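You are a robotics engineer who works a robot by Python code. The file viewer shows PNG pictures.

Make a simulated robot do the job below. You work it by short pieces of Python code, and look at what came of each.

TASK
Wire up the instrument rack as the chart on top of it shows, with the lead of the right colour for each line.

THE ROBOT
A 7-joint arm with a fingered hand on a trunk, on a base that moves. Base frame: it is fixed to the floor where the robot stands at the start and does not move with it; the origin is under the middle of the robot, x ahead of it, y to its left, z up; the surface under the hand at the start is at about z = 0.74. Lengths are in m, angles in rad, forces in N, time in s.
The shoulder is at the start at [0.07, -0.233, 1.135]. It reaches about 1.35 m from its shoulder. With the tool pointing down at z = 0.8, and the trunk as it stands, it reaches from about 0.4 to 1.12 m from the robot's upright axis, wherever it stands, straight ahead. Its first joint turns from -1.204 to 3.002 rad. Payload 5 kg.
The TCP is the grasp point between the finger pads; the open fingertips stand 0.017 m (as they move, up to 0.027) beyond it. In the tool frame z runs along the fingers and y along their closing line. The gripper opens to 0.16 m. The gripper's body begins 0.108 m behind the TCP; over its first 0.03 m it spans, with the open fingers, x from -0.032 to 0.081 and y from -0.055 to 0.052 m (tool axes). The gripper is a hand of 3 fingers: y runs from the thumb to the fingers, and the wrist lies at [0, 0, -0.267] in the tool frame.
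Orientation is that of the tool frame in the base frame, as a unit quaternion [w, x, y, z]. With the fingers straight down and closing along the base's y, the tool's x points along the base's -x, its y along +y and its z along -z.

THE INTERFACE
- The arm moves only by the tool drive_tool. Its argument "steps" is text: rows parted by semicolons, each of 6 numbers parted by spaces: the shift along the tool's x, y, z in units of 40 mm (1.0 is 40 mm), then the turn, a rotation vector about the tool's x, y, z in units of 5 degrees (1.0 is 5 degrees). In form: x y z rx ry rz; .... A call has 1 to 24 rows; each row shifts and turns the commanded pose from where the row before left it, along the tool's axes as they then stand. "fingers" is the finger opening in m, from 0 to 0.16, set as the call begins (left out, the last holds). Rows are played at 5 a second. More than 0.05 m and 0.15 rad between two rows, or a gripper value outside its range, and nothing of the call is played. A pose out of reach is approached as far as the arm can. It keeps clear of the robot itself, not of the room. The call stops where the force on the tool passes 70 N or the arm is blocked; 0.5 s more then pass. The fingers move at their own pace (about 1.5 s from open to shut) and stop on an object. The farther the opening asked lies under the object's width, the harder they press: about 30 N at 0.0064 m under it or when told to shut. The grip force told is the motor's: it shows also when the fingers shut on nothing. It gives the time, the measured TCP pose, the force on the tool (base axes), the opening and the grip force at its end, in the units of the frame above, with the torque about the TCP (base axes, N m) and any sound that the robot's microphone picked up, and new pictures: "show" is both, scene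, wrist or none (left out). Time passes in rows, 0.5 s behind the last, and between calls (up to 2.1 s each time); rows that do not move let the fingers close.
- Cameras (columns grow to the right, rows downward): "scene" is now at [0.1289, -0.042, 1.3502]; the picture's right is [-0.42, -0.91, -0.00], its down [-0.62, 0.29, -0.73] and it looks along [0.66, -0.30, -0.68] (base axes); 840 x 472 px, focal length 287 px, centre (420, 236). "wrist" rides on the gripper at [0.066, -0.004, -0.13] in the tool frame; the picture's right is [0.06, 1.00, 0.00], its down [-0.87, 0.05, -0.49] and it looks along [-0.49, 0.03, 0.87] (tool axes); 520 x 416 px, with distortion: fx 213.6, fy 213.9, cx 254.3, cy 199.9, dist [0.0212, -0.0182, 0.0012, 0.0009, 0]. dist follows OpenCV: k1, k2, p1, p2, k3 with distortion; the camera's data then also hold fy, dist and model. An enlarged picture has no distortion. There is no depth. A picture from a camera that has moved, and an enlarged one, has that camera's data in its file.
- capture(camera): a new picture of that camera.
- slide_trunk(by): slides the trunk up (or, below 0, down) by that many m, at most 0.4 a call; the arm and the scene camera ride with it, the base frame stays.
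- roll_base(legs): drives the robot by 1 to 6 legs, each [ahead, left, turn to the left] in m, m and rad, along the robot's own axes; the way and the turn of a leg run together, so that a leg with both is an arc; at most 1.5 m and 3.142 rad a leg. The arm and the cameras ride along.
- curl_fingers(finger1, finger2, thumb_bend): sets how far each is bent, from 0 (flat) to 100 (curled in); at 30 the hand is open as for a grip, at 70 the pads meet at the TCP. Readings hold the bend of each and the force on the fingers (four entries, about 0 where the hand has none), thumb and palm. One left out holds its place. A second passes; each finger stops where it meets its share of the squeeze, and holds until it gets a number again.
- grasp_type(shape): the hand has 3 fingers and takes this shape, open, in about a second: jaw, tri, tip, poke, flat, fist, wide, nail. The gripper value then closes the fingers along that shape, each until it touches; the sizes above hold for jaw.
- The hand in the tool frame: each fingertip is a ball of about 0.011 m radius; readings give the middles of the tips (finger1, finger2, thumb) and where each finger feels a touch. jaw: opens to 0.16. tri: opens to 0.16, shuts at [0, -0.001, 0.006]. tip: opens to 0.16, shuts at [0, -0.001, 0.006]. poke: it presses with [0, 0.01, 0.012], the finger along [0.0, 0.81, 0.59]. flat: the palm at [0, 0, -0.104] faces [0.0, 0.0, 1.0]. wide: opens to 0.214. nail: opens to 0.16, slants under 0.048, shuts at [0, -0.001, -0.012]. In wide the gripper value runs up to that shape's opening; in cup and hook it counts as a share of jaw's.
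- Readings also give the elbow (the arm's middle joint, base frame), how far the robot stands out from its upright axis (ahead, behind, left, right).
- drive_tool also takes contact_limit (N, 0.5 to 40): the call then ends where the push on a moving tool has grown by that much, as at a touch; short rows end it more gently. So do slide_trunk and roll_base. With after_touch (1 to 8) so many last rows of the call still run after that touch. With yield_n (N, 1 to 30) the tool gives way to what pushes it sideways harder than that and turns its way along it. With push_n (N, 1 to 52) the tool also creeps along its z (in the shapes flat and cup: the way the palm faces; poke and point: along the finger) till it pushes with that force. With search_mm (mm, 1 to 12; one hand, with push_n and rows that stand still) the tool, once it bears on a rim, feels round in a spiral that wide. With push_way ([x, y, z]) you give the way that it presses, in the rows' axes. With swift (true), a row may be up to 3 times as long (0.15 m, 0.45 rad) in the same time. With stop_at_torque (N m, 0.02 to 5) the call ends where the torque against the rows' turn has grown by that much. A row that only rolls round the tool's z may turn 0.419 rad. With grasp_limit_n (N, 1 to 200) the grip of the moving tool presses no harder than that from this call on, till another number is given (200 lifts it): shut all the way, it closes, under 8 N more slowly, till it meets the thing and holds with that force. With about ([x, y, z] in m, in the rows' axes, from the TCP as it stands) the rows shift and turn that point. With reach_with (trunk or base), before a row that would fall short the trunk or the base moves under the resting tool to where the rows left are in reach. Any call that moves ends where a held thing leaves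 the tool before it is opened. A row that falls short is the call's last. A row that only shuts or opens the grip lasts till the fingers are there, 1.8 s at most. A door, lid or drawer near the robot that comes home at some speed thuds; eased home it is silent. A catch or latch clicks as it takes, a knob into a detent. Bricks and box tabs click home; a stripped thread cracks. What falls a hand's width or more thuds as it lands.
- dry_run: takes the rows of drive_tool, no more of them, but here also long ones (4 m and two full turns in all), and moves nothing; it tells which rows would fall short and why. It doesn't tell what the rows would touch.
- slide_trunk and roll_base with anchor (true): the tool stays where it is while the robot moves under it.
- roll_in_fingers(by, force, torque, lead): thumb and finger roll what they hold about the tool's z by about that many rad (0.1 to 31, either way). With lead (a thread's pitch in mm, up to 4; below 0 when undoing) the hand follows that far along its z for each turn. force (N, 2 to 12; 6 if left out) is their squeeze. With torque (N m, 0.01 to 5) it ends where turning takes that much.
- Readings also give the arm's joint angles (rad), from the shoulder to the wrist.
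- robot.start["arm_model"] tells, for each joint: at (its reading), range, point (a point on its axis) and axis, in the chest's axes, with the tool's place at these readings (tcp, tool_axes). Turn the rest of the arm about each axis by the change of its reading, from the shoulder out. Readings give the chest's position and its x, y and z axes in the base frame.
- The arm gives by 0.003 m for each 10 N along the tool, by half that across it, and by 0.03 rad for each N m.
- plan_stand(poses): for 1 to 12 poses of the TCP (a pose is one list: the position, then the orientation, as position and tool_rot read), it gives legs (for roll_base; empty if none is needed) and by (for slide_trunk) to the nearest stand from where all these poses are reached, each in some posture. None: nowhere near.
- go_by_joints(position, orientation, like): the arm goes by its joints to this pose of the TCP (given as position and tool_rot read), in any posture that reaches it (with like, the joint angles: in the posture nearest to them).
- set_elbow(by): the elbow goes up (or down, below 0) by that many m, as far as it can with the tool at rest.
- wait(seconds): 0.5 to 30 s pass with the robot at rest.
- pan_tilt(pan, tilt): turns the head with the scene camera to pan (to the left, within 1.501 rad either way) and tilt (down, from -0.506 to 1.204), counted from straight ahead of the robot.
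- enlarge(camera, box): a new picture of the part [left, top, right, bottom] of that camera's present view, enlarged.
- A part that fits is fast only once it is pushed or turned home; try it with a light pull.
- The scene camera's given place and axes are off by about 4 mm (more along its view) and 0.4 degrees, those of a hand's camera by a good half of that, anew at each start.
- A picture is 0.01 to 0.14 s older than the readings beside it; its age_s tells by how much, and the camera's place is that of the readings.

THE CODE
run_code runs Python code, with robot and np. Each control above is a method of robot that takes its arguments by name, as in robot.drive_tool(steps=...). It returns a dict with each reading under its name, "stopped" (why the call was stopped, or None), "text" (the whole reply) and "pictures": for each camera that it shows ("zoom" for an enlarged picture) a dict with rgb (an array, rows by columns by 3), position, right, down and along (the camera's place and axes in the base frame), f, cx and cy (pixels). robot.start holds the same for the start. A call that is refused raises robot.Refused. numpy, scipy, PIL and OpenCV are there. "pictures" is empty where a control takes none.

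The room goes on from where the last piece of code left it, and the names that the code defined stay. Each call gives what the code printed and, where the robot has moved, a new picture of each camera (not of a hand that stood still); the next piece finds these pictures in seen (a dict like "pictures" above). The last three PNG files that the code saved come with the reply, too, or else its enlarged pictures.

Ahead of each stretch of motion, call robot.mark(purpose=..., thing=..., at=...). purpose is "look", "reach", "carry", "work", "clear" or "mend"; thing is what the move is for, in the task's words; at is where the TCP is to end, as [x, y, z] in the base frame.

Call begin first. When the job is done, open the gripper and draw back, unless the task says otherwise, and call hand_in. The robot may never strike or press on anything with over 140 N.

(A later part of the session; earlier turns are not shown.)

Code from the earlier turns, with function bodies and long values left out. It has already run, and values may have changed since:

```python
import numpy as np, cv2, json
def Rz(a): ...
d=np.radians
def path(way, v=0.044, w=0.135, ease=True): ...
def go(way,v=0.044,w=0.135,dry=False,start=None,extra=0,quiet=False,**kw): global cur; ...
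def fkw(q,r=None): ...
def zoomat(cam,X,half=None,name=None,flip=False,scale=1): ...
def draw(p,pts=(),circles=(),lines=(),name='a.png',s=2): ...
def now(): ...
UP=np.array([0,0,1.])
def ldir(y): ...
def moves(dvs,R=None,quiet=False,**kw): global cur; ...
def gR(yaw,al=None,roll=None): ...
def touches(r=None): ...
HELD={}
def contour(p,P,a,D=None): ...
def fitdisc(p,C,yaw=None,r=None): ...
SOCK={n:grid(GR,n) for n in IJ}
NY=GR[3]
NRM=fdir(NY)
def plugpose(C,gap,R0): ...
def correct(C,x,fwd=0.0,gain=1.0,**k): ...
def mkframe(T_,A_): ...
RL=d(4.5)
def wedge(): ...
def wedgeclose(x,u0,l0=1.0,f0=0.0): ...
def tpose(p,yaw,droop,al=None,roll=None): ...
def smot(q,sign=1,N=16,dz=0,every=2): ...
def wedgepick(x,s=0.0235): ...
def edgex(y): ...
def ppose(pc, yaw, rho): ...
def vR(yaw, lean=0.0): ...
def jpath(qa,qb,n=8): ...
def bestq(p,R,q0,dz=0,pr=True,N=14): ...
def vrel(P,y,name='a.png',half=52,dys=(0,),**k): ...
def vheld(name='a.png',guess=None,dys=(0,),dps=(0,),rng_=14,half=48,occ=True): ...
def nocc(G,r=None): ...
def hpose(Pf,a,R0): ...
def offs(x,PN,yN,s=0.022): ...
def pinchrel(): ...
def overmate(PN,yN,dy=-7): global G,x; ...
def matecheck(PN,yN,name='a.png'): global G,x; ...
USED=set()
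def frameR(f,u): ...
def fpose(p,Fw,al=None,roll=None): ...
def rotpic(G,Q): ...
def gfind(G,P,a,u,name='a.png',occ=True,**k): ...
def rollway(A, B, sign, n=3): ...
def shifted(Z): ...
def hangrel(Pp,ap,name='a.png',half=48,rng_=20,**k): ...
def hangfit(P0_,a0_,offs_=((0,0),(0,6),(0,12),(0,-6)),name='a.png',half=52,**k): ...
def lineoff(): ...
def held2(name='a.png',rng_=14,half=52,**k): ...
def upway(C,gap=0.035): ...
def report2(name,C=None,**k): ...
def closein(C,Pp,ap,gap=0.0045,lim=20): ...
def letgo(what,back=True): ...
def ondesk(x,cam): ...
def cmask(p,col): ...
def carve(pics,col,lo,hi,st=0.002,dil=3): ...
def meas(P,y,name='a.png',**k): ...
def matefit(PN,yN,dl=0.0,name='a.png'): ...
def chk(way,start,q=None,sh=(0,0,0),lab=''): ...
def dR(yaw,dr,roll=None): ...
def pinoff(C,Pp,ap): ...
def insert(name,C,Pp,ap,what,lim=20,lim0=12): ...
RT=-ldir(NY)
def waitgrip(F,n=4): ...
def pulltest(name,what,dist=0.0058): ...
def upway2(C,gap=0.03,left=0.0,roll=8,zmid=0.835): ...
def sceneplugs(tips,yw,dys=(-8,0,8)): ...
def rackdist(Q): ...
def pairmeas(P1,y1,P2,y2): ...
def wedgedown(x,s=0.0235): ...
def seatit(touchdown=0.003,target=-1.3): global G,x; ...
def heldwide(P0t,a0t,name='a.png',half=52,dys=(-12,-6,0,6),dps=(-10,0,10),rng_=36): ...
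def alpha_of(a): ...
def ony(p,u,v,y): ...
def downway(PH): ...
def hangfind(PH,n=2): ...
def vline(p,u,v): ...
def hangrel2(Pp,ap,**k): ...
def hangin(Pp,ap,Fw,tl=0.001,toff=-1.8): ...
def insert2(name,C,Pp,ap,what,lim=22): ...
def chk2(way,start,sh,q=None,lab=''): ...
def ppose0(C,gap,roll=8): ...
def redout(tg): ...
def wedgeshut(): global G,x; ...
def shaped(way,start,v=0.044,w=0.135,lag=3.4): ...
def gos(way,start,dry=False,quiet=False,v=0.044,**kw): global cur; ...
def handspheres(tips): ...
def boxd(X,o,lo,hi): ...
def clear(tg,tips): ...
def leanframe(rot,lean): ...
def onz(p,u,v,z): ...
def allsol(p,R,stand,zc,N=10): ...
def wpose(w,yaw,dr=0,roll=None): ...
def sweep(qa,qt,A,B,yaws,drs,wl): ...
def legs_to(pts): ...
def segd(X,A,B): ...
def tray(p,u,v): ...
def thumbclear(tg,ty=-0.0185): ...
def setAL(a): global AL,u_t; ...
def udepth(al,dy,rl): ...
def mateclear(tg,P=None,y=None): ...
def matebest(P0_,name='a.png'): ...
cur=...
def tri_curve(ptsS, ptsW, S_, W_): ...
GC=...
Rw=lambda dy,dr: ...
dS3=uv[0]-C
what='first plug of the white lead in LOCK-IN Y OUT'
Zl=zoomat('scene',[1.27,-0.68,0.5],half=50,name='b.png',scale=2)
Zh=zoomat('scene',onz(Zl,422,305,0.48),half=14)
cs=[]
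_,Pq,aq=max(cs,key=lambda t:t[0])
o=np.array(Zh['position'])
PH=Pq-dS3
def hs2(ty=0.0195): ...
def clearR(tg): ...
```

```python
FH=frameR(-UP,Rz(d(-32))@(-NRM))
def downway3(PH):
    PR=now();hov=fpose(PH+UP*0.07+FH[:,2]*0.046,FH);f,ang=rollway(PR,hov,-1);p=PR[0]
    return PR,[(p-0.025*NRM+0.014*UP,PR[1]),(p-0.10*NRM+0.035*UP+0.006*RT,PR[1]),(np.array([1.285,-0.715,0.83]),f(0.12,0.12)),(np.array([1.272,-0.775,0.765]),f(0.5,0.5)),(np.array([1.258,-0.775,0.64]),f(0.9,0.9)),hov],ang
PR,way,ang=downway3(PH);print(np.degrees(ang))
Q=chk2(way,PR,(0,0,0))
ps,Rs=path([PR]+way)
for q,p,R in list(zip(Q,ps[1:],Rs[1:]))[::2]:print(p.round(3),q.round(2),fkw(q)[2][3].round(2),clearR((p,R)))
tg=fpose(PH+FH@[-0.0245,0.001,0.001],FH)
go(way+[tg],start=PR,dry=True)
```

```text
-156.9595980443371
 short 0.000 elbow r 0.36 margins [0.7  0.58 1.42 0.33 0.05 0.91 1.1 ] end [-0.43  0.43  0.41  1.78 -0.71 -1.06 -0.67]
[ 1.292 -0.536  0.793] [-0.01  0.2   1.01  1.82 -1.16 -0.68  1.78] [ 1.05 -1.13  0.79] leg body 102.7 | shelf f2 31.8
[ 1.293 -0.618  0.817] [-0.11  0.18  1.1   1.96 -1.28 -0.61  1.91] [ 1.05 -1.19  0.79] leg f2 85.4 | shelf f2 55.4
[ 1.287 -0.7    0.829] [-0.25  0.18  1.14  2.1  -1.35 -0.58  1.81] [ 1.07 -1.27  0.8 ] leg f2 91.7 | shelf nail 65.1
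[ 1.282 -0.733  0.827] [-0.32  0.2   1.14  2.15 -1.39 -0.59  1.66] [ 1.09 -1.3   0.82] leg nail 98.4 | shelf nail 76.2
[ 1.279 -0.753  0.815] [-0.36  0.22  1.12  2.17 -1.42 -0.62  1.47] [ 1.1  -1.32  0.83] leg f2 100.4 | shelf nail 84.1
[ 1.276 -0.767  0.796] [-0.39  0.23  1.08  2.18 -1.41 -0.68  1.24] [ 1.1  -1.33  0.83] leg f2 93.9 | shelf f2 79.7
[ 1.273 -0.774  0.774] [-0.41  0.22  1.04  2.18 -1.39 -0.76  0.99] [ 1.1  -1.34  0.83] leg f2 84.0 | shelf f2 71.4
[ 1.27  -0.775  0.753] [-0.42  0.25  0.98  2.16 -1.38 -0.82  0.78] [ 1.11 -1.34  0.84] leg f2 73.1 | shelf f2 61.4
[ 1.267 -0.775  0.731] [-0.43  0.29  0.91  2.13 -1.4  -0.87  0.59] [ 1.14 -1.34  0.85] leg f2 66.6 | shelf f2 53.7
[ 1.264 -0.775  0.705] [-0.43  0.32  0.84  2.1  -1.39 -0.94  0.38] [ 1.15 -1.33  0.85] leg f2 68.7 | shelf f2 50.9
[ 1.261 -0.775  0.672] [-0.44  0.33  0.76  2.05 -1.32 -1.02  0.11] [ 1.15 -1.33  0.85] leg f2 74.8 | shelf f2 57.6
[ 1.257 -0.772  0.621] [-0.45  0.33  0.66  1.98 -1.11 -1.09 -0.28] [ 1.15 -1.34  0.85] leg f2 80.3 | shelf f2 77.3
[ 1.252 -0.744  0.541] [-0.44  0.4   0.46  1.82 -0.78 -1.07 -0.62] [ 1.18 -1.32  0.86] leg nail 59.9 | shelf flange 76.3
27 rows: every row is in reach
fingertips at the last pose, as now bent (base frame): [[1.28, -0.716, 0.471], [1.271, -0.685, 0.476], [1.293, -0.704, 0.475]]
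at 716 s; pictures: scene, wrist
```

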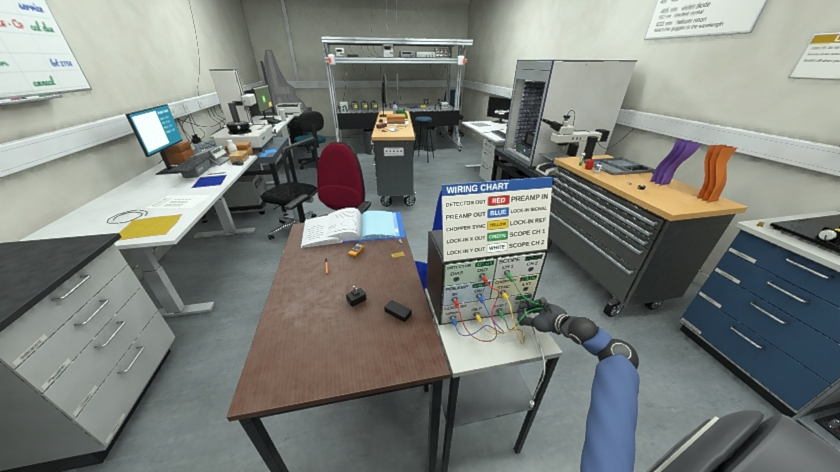

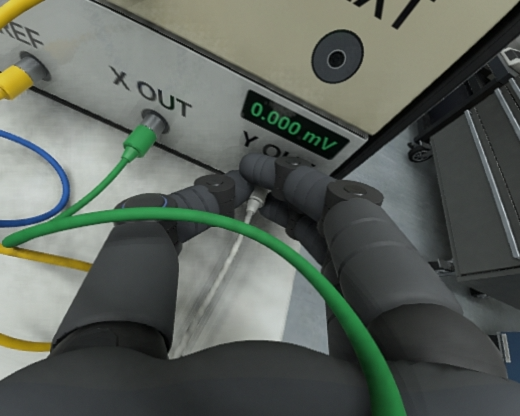

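```python
letgo('first plug of the white lead',back=False)
PR,way,ang=downway3(PH)
robot.mark(purpose='reach',thing='second plug of the white lead',at=list(way[-1][0]))
go(way,start=PR,v=0.04,fingers=0.02,extra=1)
Pp,ap=hangfind(PH)
Zs=zoomat('scene',[1.26,-0.56,0.78],half=50,name='b.png',scale=2)
```

```text
t 723.2 stop None p [ 1.2539 -0.7383  0.5214] F [1.0, -0.2, 0.4] T [-0.02, 0.0, -0.01] w 0.0197 ff 0.1
  q [-0.49, 0.628, 0.248, 1.789, -0.7, -0.974, -0.407] tips [[0.0152, 0.0203, 0.0058], [-0.0154, 0.0192, 0.006], [-0.0002, -0.0222, 0.005]] bend [65.0, 65.0, 65.0] fforce [0.0, 0.0, 0.0, 0.0, 0.0, 0.0]
   ["joints allow a turn about the tool's z of: [2.967, -3.316]"]
  err [ 0.0025 -0.0002 -0.0012] [ 0.34  0.2  -0.2 ]
[ 1.2814 -0.6926  0.4492] [-0.026  -0.009  -0.9996] (2.24, 0.16, 108)
[ 1.2815 -0.6924  0.4489] [-0.0261 -0.0112 -0.9996] (2.34, 0.14, 108)
at 723 s; pictures: scene, wrist, a.png, b.png
```

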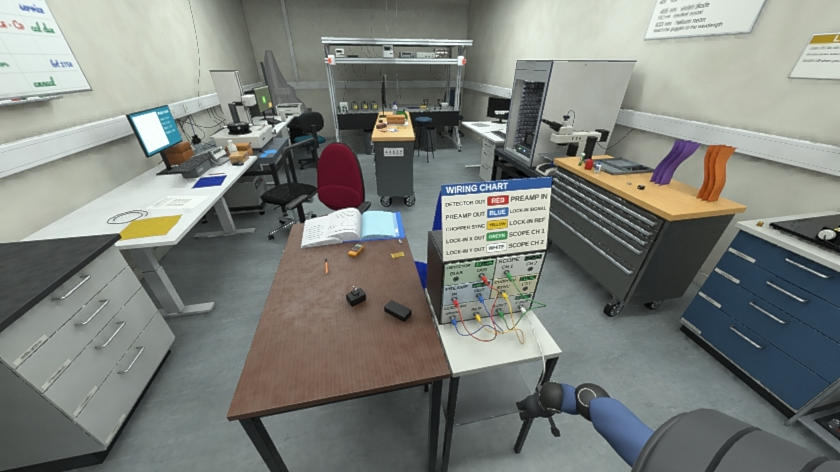

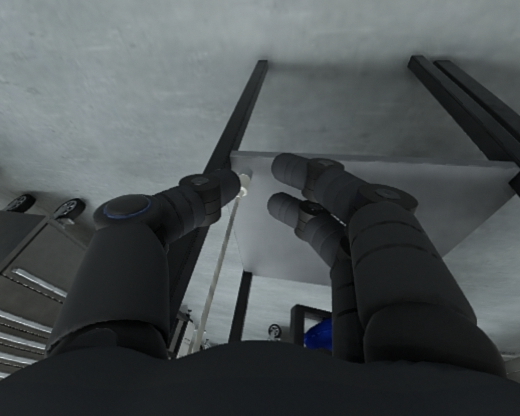

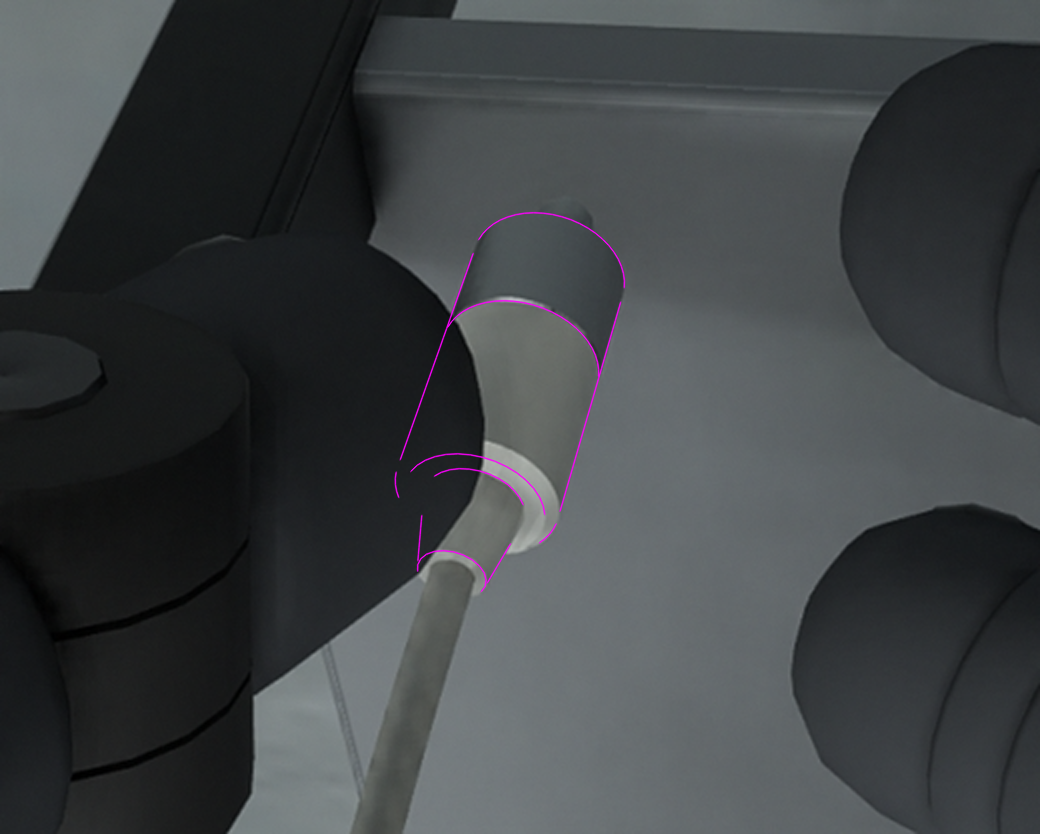

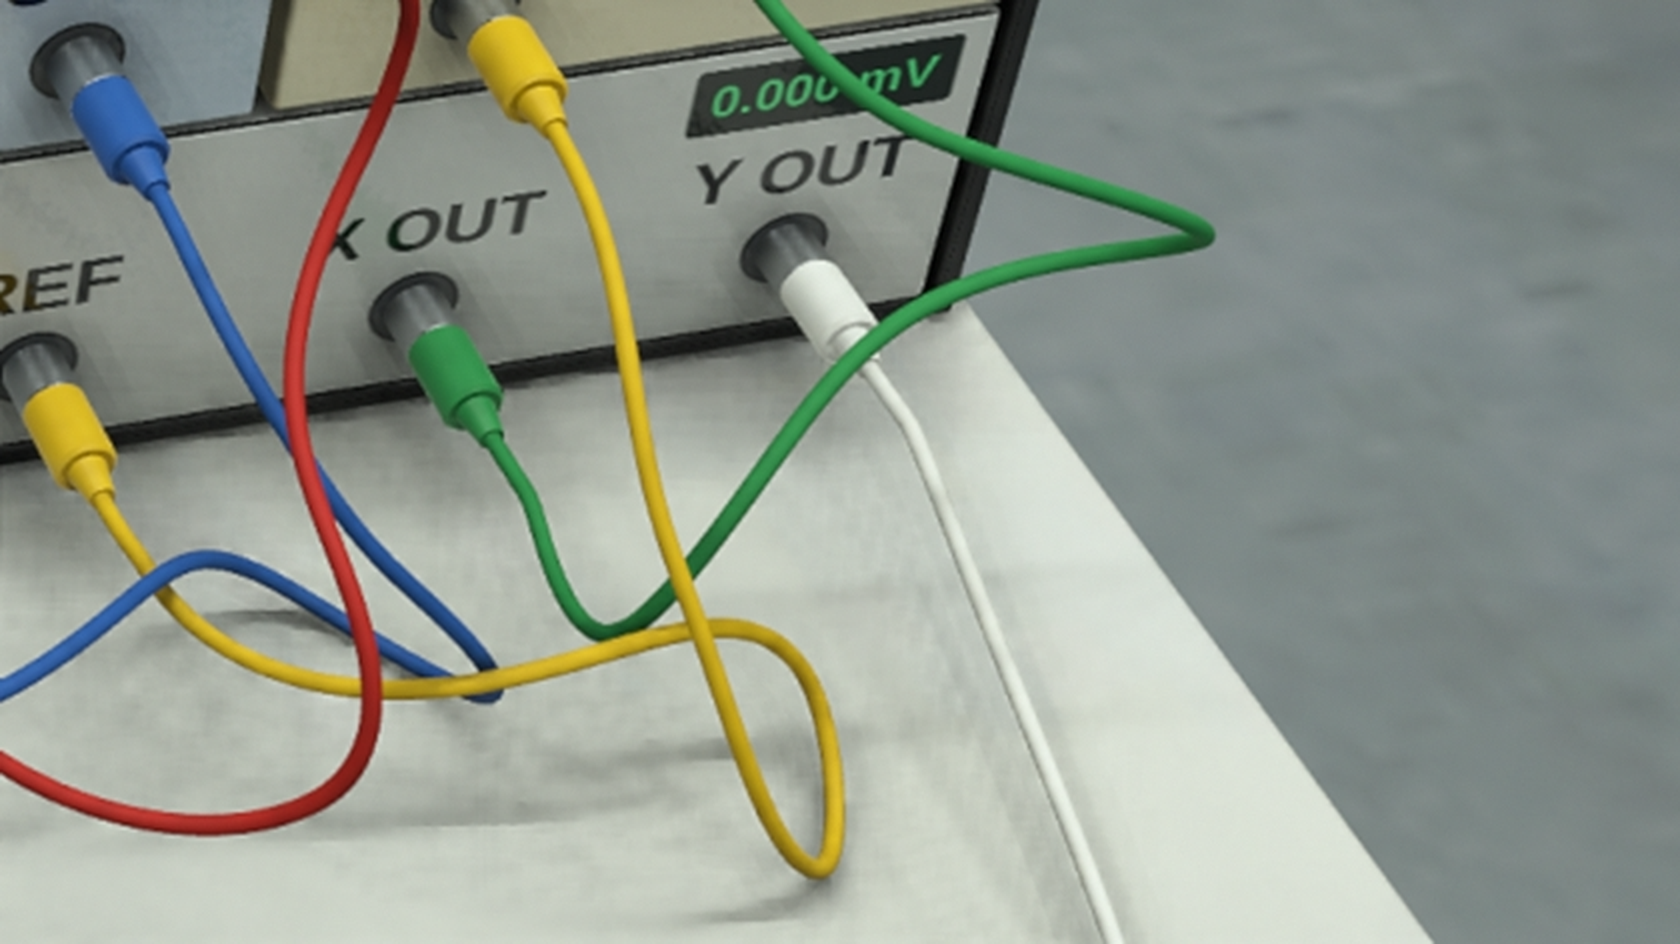

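```python
PR=now();tg=fpose(Pp+FH@[-0.031,0.001,0.014],FH)
print(clearR(tg),clearR(fpose(Pp+FH@[-0.024,0.001,0.001],FH)))
go([tg],start=PR,v=0.018,extra=1,fingers=0.0165)
Pp,ap,Fw=hangrel2(Pp,ap)
```

```text
leg nail 22.7 | shelf wrist 53.6 leg nail 9.7 | shelf wrist 42.6
t 724.3 stop None p [ 1.2716 -0.7112  0.4834] F [0.6, -0.2, 0.0] T [-0.02, -0.03, -0.01] w 0.0148 ff 0.1
  q [-0.421, 0.648, 0.176, 1.663, -0.611, -0.927, -0.48] tips [[0.0144, 0.0181, 0.0071], [-0.0154, 0.0181, 0.0057], [0.0, -0.02, 0.0046]] bend [66.0, 66.0, 66.0] fforce [0.0, 0.0, 0.0, 0.1, 0.0, 0.0]
   ["joints allow a turn about the tool's z of: [3.142, -3.316]"]
  err [-0.0004  0.0023  0.0006] [ 0.07 -0.18 -0.28]
plug [ 1.2812 -0.6907  0.4499] [-0.025 -0.008 -1.   ] (2.83, 0.05, 130) | pinch rel front f,l,u [-31.5  -0.   14.1] alpha 67.5 side -0.9
plug above thumb-finger2 line by -13.8 mm; s of tips [19.4 30.8 33.3] dist [39.9 25.5 23.9]
at 724 s; pictures: scene, wrist, a.png
```

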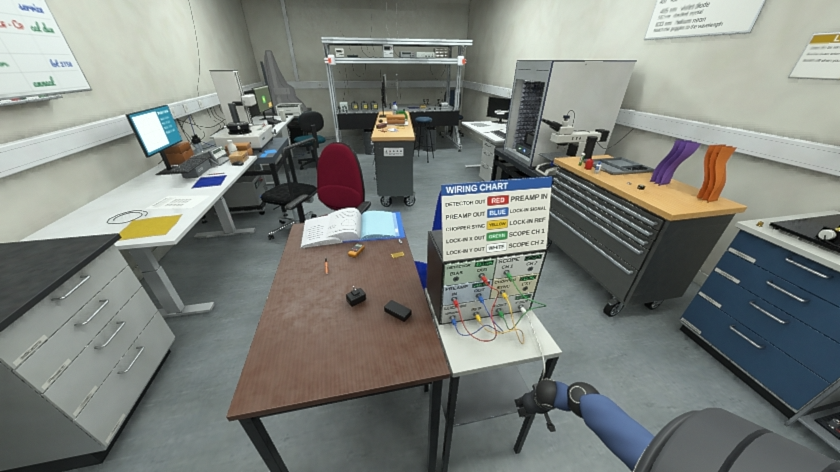

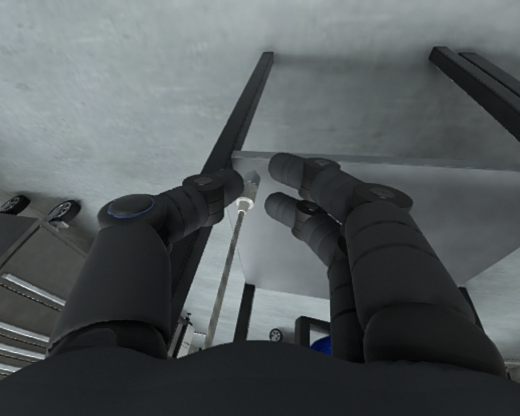

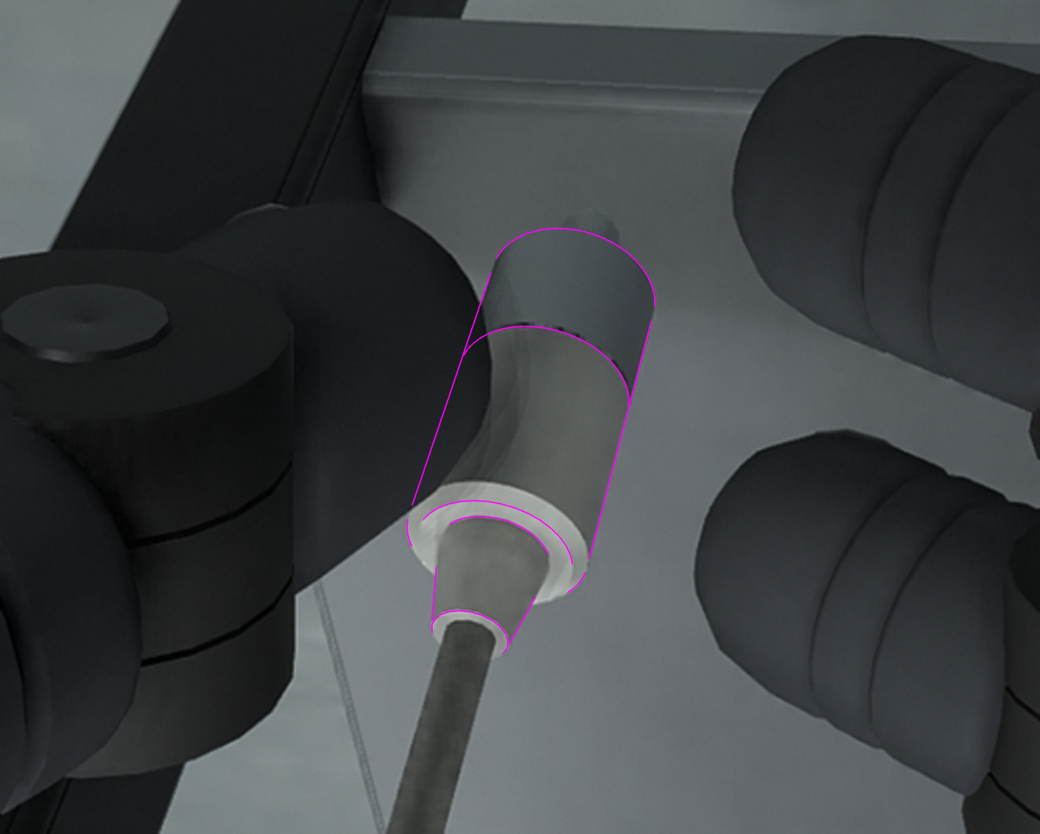

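```python
Pp,ap,Fw=hangin(Pp,ap,Fw,tl=0.0007,toff=-1.2);print(cur['contact_force'])
```

```text
[None, None, None]
plug [ 1.281  -0.6904  0.4481] [-0.028 -0.006 -1.   ] (3.5, 0.04, 149) | pinch rel front f,l,u [-24.3  -0.4   3.4] alpha 67.5 side -1.2
plug above thumb-finger2 line by -3.1 mm; s of tips [12.2 23.6 26.2] dist [29.3 20.6 20.9]
[-0.3, 0.6, -0.4]
at 726 s; pictures: scene, wrist, a.png
```

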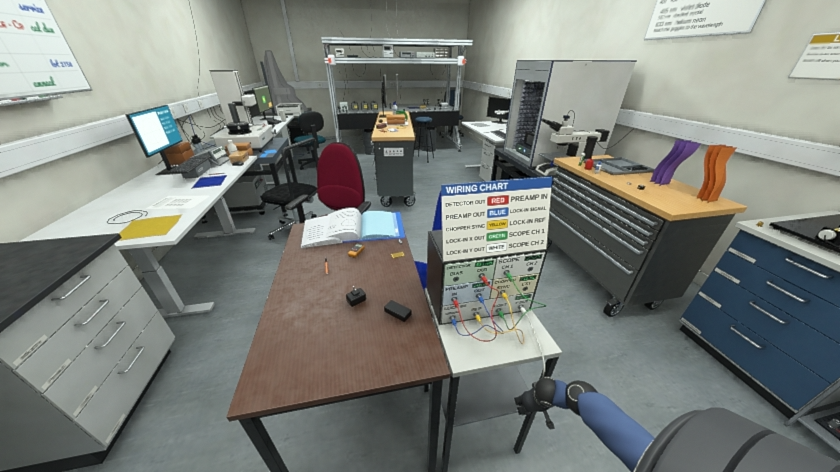

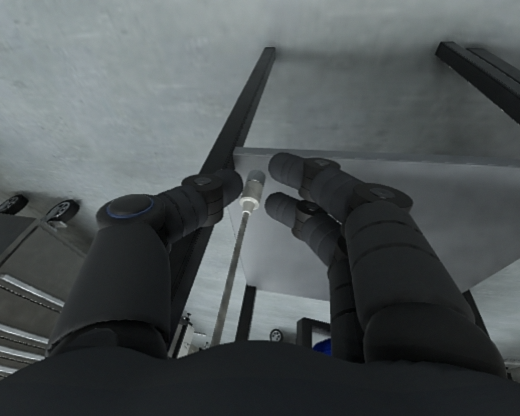

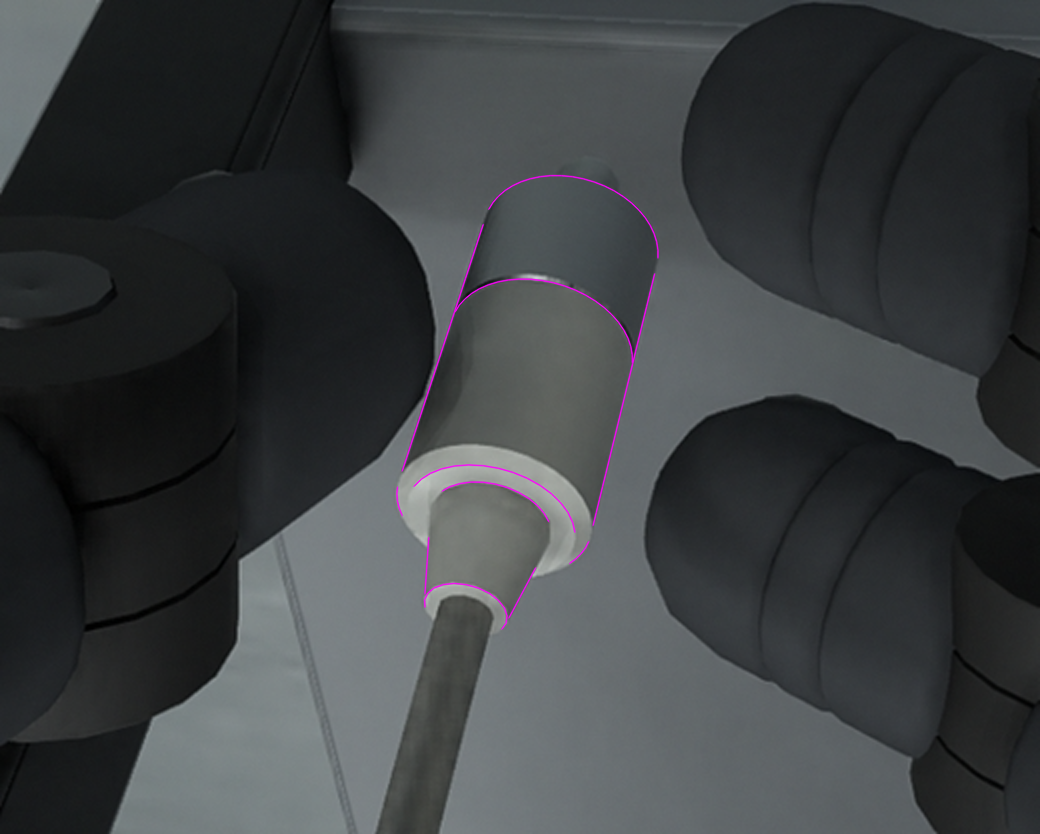

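```python
dv=Fw@np.array([0.0005,0.0007,-0.0018])
moves([dv*0.6,dv*0.4,0*UP],quiet=True);print(touches(),cur['contact_force'])
Pp,ap,Fw=hangrel2(Pp,ap)
if -2.3<lineoff()<0.3:
    H1=dict(HELD);moves([0*UP]*3,fingers=0,grasp_limit_n=6,quiet=True);print(cur['finger_force'],cur['width'],touches())
    heldwide(H1['P'],H1['a'],dys=(-6,-3,0,3,6),dps=(-5,0,5))
```

```text
[None, None, None] [-0.1, -0.2, 0.0]
plug [ 1.2819 -0.6899  0.4483] [-0.025 -0.002 -1.   ] (3.68, 0.05, 156) | pinch rel front f,l,u [-23.1   0.8   1.8] alpha 67.7 side -1.1
plug above thumb-finger2 line by -1.8 mm; s of tips [11.1 22.4 25. ] dist [27.6 19.  22.2]
6.0 0.0036 [None, [-0.0109, 0.0072, 0.0058], [-0.0059, -0.006, 0.0063]]
held P [-1.4  4.5 27.6] alpha 67.6 side 2.1 (2.66, 0.15, 103)
plug above thumb-finger2 line by -2.0 mm; s of tips [14.  23.4 23.7] dist [24.  14.2 17.8]
at 728 s; pictures: scene, wrist, a.png
```

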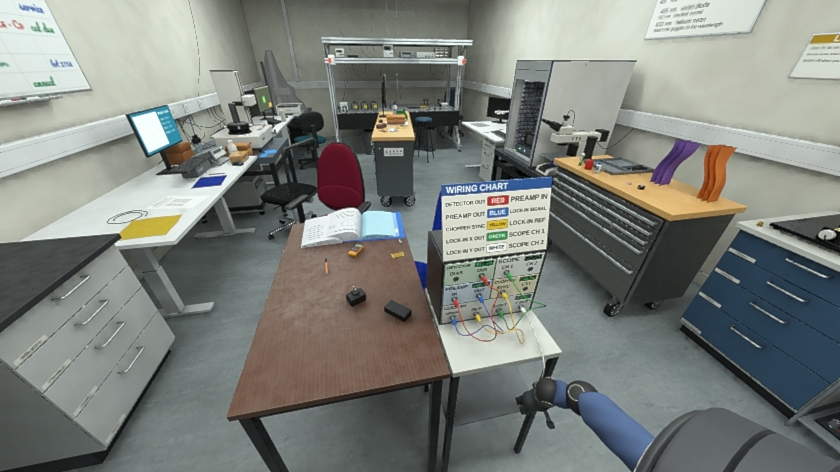

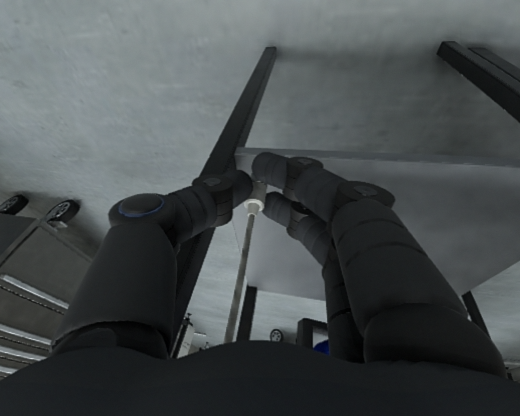

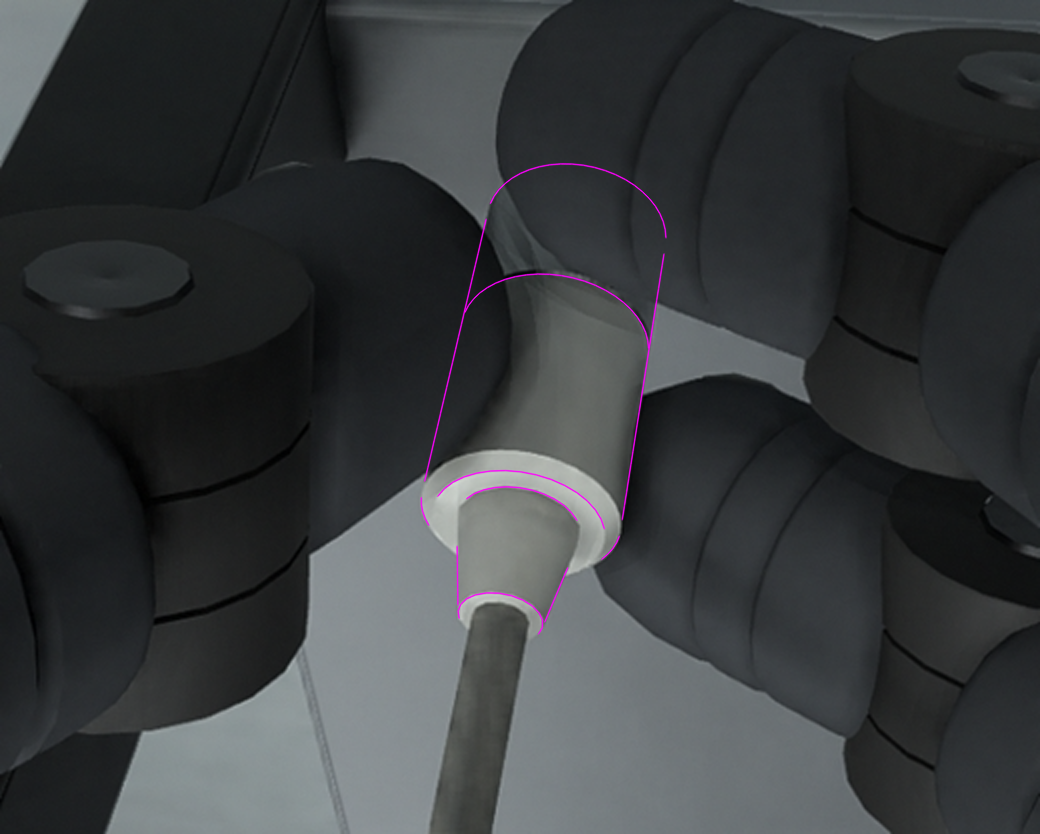

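```python
moves([0*UP]*2,fingers=0,grasp_limit_n=14,quiet=True);print(cur['finger_force'],cur['width'],touches())
held2(rng_=16)
PR=now();tg=plugpose(SOCK['CH2'],0.03,gR(NY,roll=RL+d(8)));f,ang=rollway(PR,tg,1);print(np.degrees(ang))
way=[(np.array([1.266,-0.745,0.575]),f(0.12,0.05)),(np.array([1.268,-0.768,0.725]),f(0.45,0.38)),(np.array([1.278,-0.722,0.885]),f(0.8,0.75)),(tg[0]-NRM*0.07+UP*0.006,f(1,0.97)),tg]
Q=chk2(way,PR,(0,0,0));print(rackdist(Q));ps,Rs=path([PR]+way)
for q,p,R in list(zip(Q,ps[1:],Rs[1:]))[::2]:print(p.round(3),q.round(2),fkw(q)[2][3].round(2),clearR((p,R)),'green %.0f'%(min(np.linalg.norm(p+R@c-g)-r for c,r,n in hs2(0.013) for g in GC[:7]+[np.array([1.235,-0.595,0.925]),np.array([1.215,-0.56,0.945])])*1e3))
go(way,start=PR,dry=True)
```

```text
14.1 0.0029 [None, [-0.0123, 0.0083, 0.0063], [-0.005, -0.0052, 0.0048]]
held P [-1.8  4.9 27.5] alpha 68.0 side 2.6 (2.27, 0.05, 74) chord 15.4, its middle over the axis 1.2
plug above thumb-finger2 line by -1.9 mm; s of tips [17.  23.4 23. ] dist [24.7 13.5 18. ]
162.8449182622866
 short 0.000 elbow r 0.45 margins [0.51 0.68 1.56 0.23 0.46 1.08 0.86] end [-0.2   0.4   0.87  2.09 -0.92 -0.63  2.14]
(np.float64(0.321), 9)
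[ 1.276 -0.711  0.495] [-0.43  0.64  0.21  1.67 -0.61 -0.91 -0.47] [ 1.28 -1.27  0.92] leg nail 18.4 | shelf wrist 56.0 green 157
[ 1.266 -0.744  0.573] [-0.58  0.6   0.36  1.89 -0.65 -0.93 -0.35] [ 1.28 -1.33  0.93] leg nail 54.3 | shelf body 76.1 green 192
[ 1.266 -0.755  0.623] [-0.62  0.51  0.51  1.98 -0.74 -0.89 -0.14] [ 1.25 -1.37  0.93] leg f2 58.8 | shelf f2 59.4 green 178
[ 1.267 -0.763  0.662] [-0.64  0.43  0.61  2.05 -0.78 -0.84  0.06] [ 1.21 -1.4   0.91] leg f2 59.3 | shelf f2 47.7 green 164
[ 1.267 -0.767  0.697] [-0.64  0.36  0.7   2.11 -0.8  -0.81  0.24] [ 1.18 -1.42  0.9 ] leg f2 59.2 | shelf f2 45.3 green 157
[ 1.268 -0.768  0.734] [-0.63  0.3   0.77  2.17 -0.83 -0.77  0.46] [ 1.15 -1.43  0.89] leg f2 62.5 | shelf f2 51.6 green 158
[ 1.27  -0.763  0.774] [-0.62  0.3   0.85  2.2  -0.91 -0.7   0.76] [ 1.15 -1.43  0.89] leg f2 79.9 | shelf f1 63.3 green 150
[ 1.272 -0.753  0.813] [-0.6   0.29  0.91  2.23 -0.95 -0.64  1.04] [ 1.15 -1.42  0.89] leg nail 97.6 | shelf nail 81.9 green 135
[ 1.275 -0.738  0.851] [-0.57  0.29  0.96  2.26 -0.97 -0.6   1.29] [ 1.15 -1.41  0.88] leg nail 118.0 | shelf nail 97.2 green 112
[ 1.278 -0.721  0.888] [-0.53  0.28  0.99  2.28 -0.97 -0.59  1.54] [ 1.14 -1.39  0.87] leg nail 146.1 | shelf nail 123.3 green 90
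[ 1.281 -0.689  0.93 ] [-0.47  0.33  1.01  2.27 -1.   -0.56  1.84] [ 1.16 -1.35  0.86] leg nail 187.4 | shelf nail 163.9 green 70
[ 1.285 -0.638  0.964] [-0.37  0.37  0.98  2.23 -0.99 -0.57  2.07] [ 1.17 -1.3   0.85] leg th 226.2 | shelf nail 201.1 green 44
[ 1.29  -0.564  0.964] [-0.23  0.4   0.89  2.12 -0.94 -0.62  2.15] [ 1.17 -1.23  0.84] leg f2 242.8 | shelf f2 203.9 green 27
26 rows: every row is in reach
fingertips at the last pose, as now bent (base frame): [[1.29, -0.535, 0.974], [1.311, -0.542, 0.95], [1.281, -0.541, 0.957]]
at 728 s; pictures: scene, wrist, a.png
```

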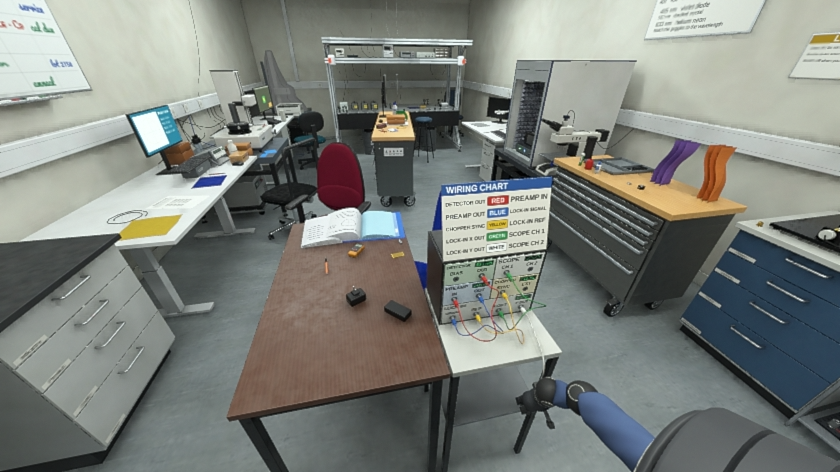

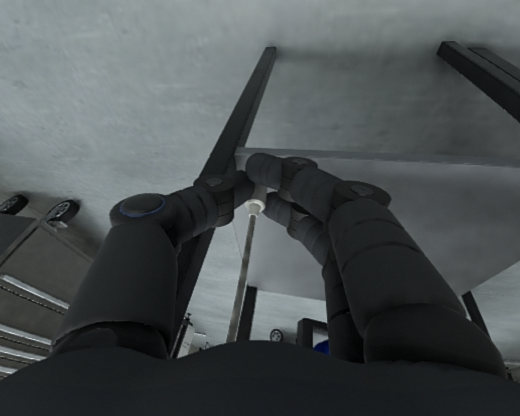

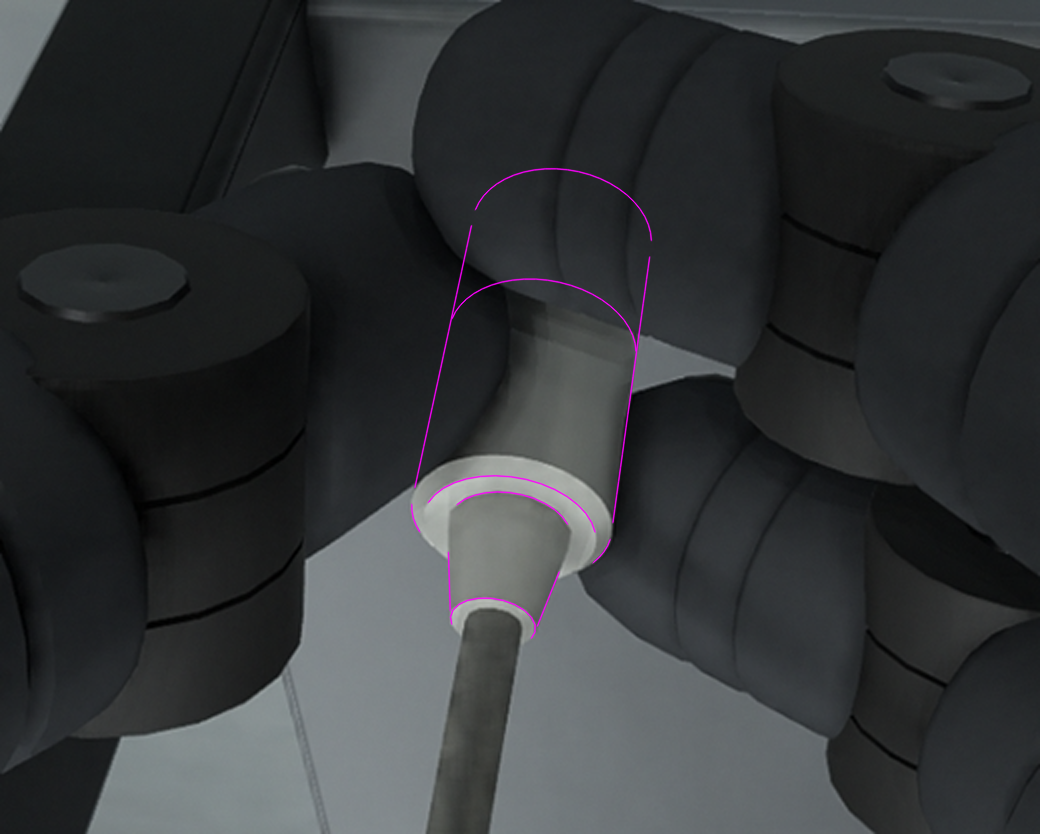

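```python
robot.mark(purpose='carry',thing='second plug of the white lead to SCOPE CH 2',at=list(tg[0]))
go(way,start=PR,v=0.04,extra=1)
C,Pp,ap=report2('CH2')
Zs=zoomat('scene',[1.27,-0.58,0.87],half=70,name='b.png',scale=2)
```

```text
t 735.0 stop None p [ 1.291  -0.5421  0.9585] F [0.5, 0.8, 0.0] T [0.01, 0.01, 0.0] w 0.0027 ff 14.1
  q [-0.199, 0.401, 0.867, 2.093, -0.927, -0.63, 2.138] tips [[0.0149, 0.002, 0.003], [-0.0151, 0.0157, 0.0075], [0.0, -0.0106, 0.0039]] bend [73.0, 67.0, 69.0] fforce [0.1, 10.6, 0.0, 0.0, 11.0, 0.1]
   ['touch: [-, [-0.0124, 0.0099, 0.0066], [-0.0046, -0.0041, 0.0044]]', "joints allow a turn about the tool's z of: [0.873, -5.585]"]
  err [-0.0005  0.0026 -0.003 ] [0.02 0.14 0.41]
no socket seen
held P [-1.2  5.5 27.6] alpha 66.7 side 4.0 (2.47, 0.02, 73) chord 16.2, its middle over the axis 1.8
plug above thumb-finger2 line by -2.2 mm; s of tips [16.5 22.8 22.9] dist [24.6 13.5 17.3]
pin tip rel socket: in -16.9 left 0.4 up -2.3 mm; yaw err 1.6 pitch 1.4
at 735 s; pictures: scene, wrist, a.png, b.png
```

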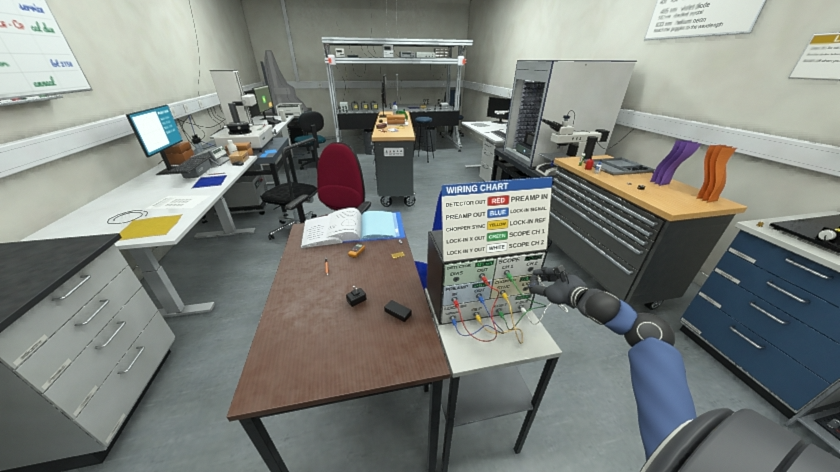

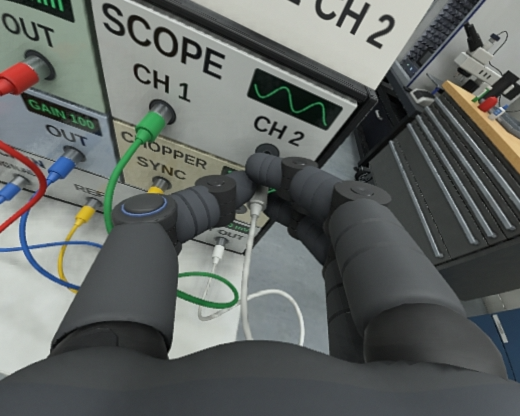

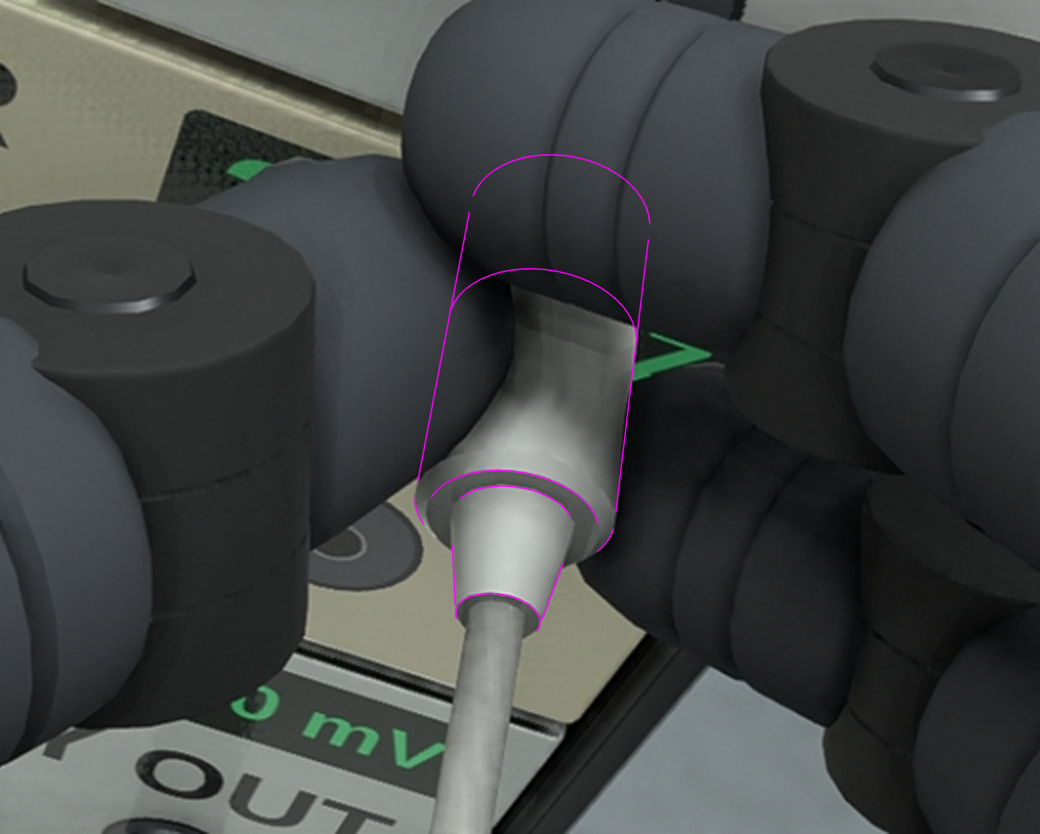

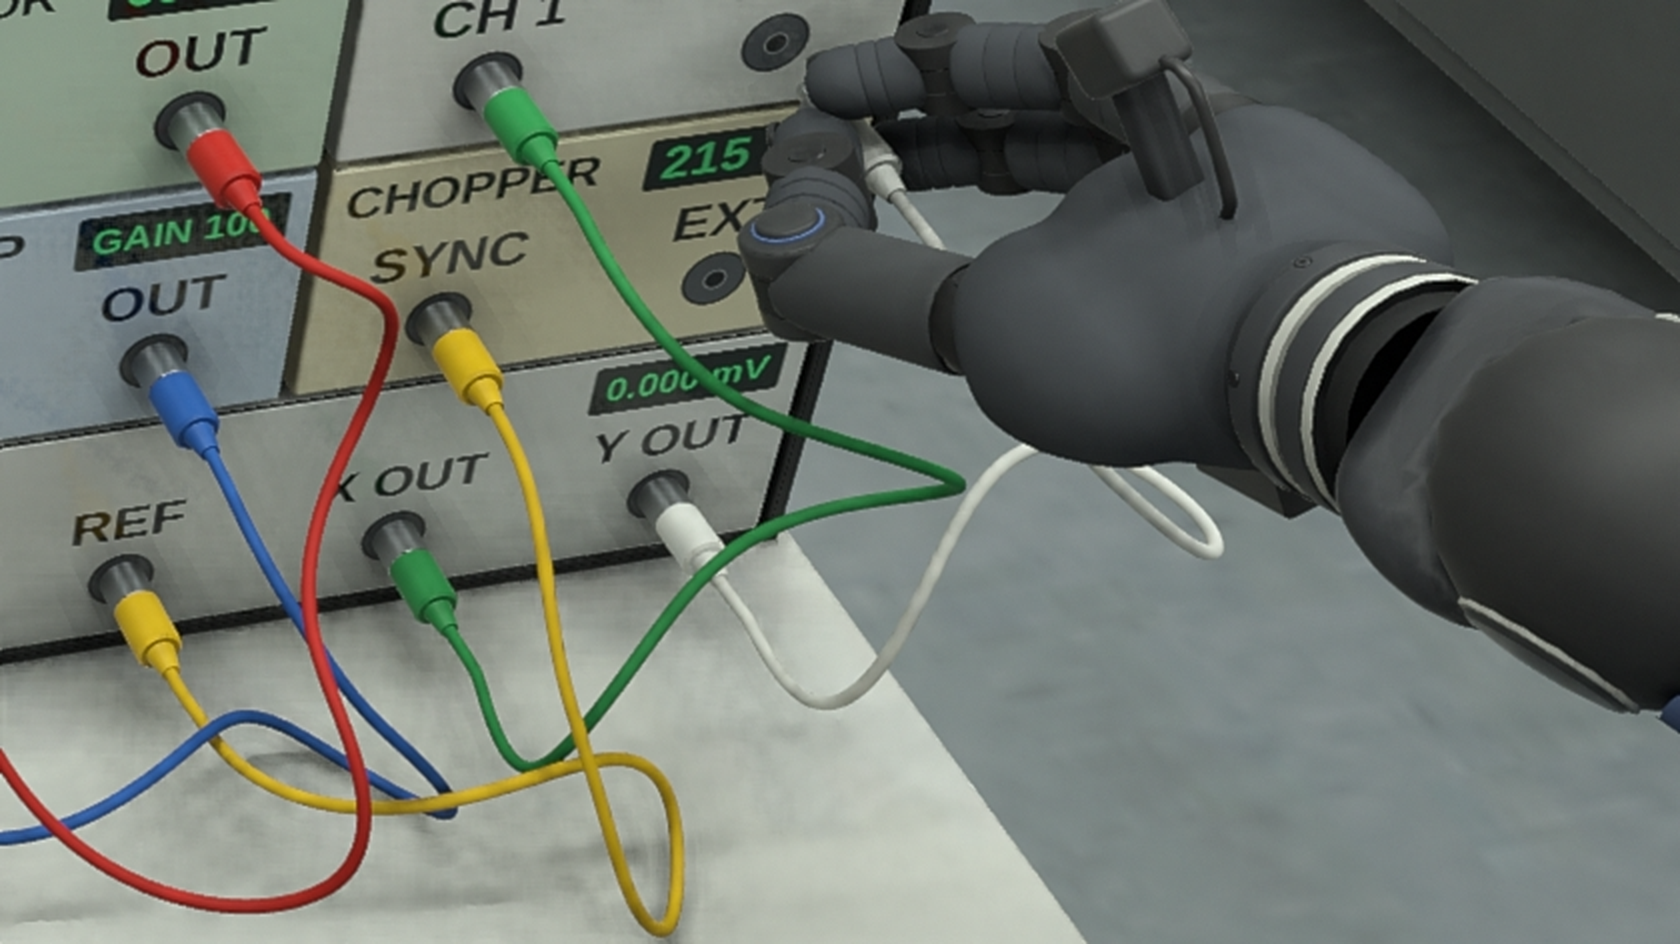

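```python
G1=zoomat('wrist',SOCK['CH1']-NRM*0.018,half=44)
for i in range(2):
    P_,a_,q=gfind(G1,SOCK['CH1'],NRM,UP,rng_=24,name='a.png');print((P_-SOCK['CH1'])@np.array([NRM,ldir(NY),UP]).T*1e3,a_,q)
G2=zoomat('wrist',SOCK['CH2'],half=44)
print(fitdisc(G2,SOCK['CH2'],NY),SOCK['CH2'])
th=np.linspace(0,2*np.pi,60)
draw(G2,lines=[np.array([SOCK['CH2']+r*(RT*np.cos(t)+UP*np.sin(t)) for t in th]) for r in (0.011,0.004)],name='b.png')
```

```text
[ 0.7848 -0.7444  0.1721] [0.0686 0.9976 0.0097] (4.54, 0.02, 160)
[ 0.7848 -0.7444  0.1721] [0.0686 0.9976 0.0097] (4.54, 0.02, 160)
(array([ 1.3011, -0.4897,  0.9517]), array([267.1985, 205.3638]), 0.5833333333333334) [ 1.3003 -0.4898  0.9508]
at 735 s; pictures: a.png, b.png
```

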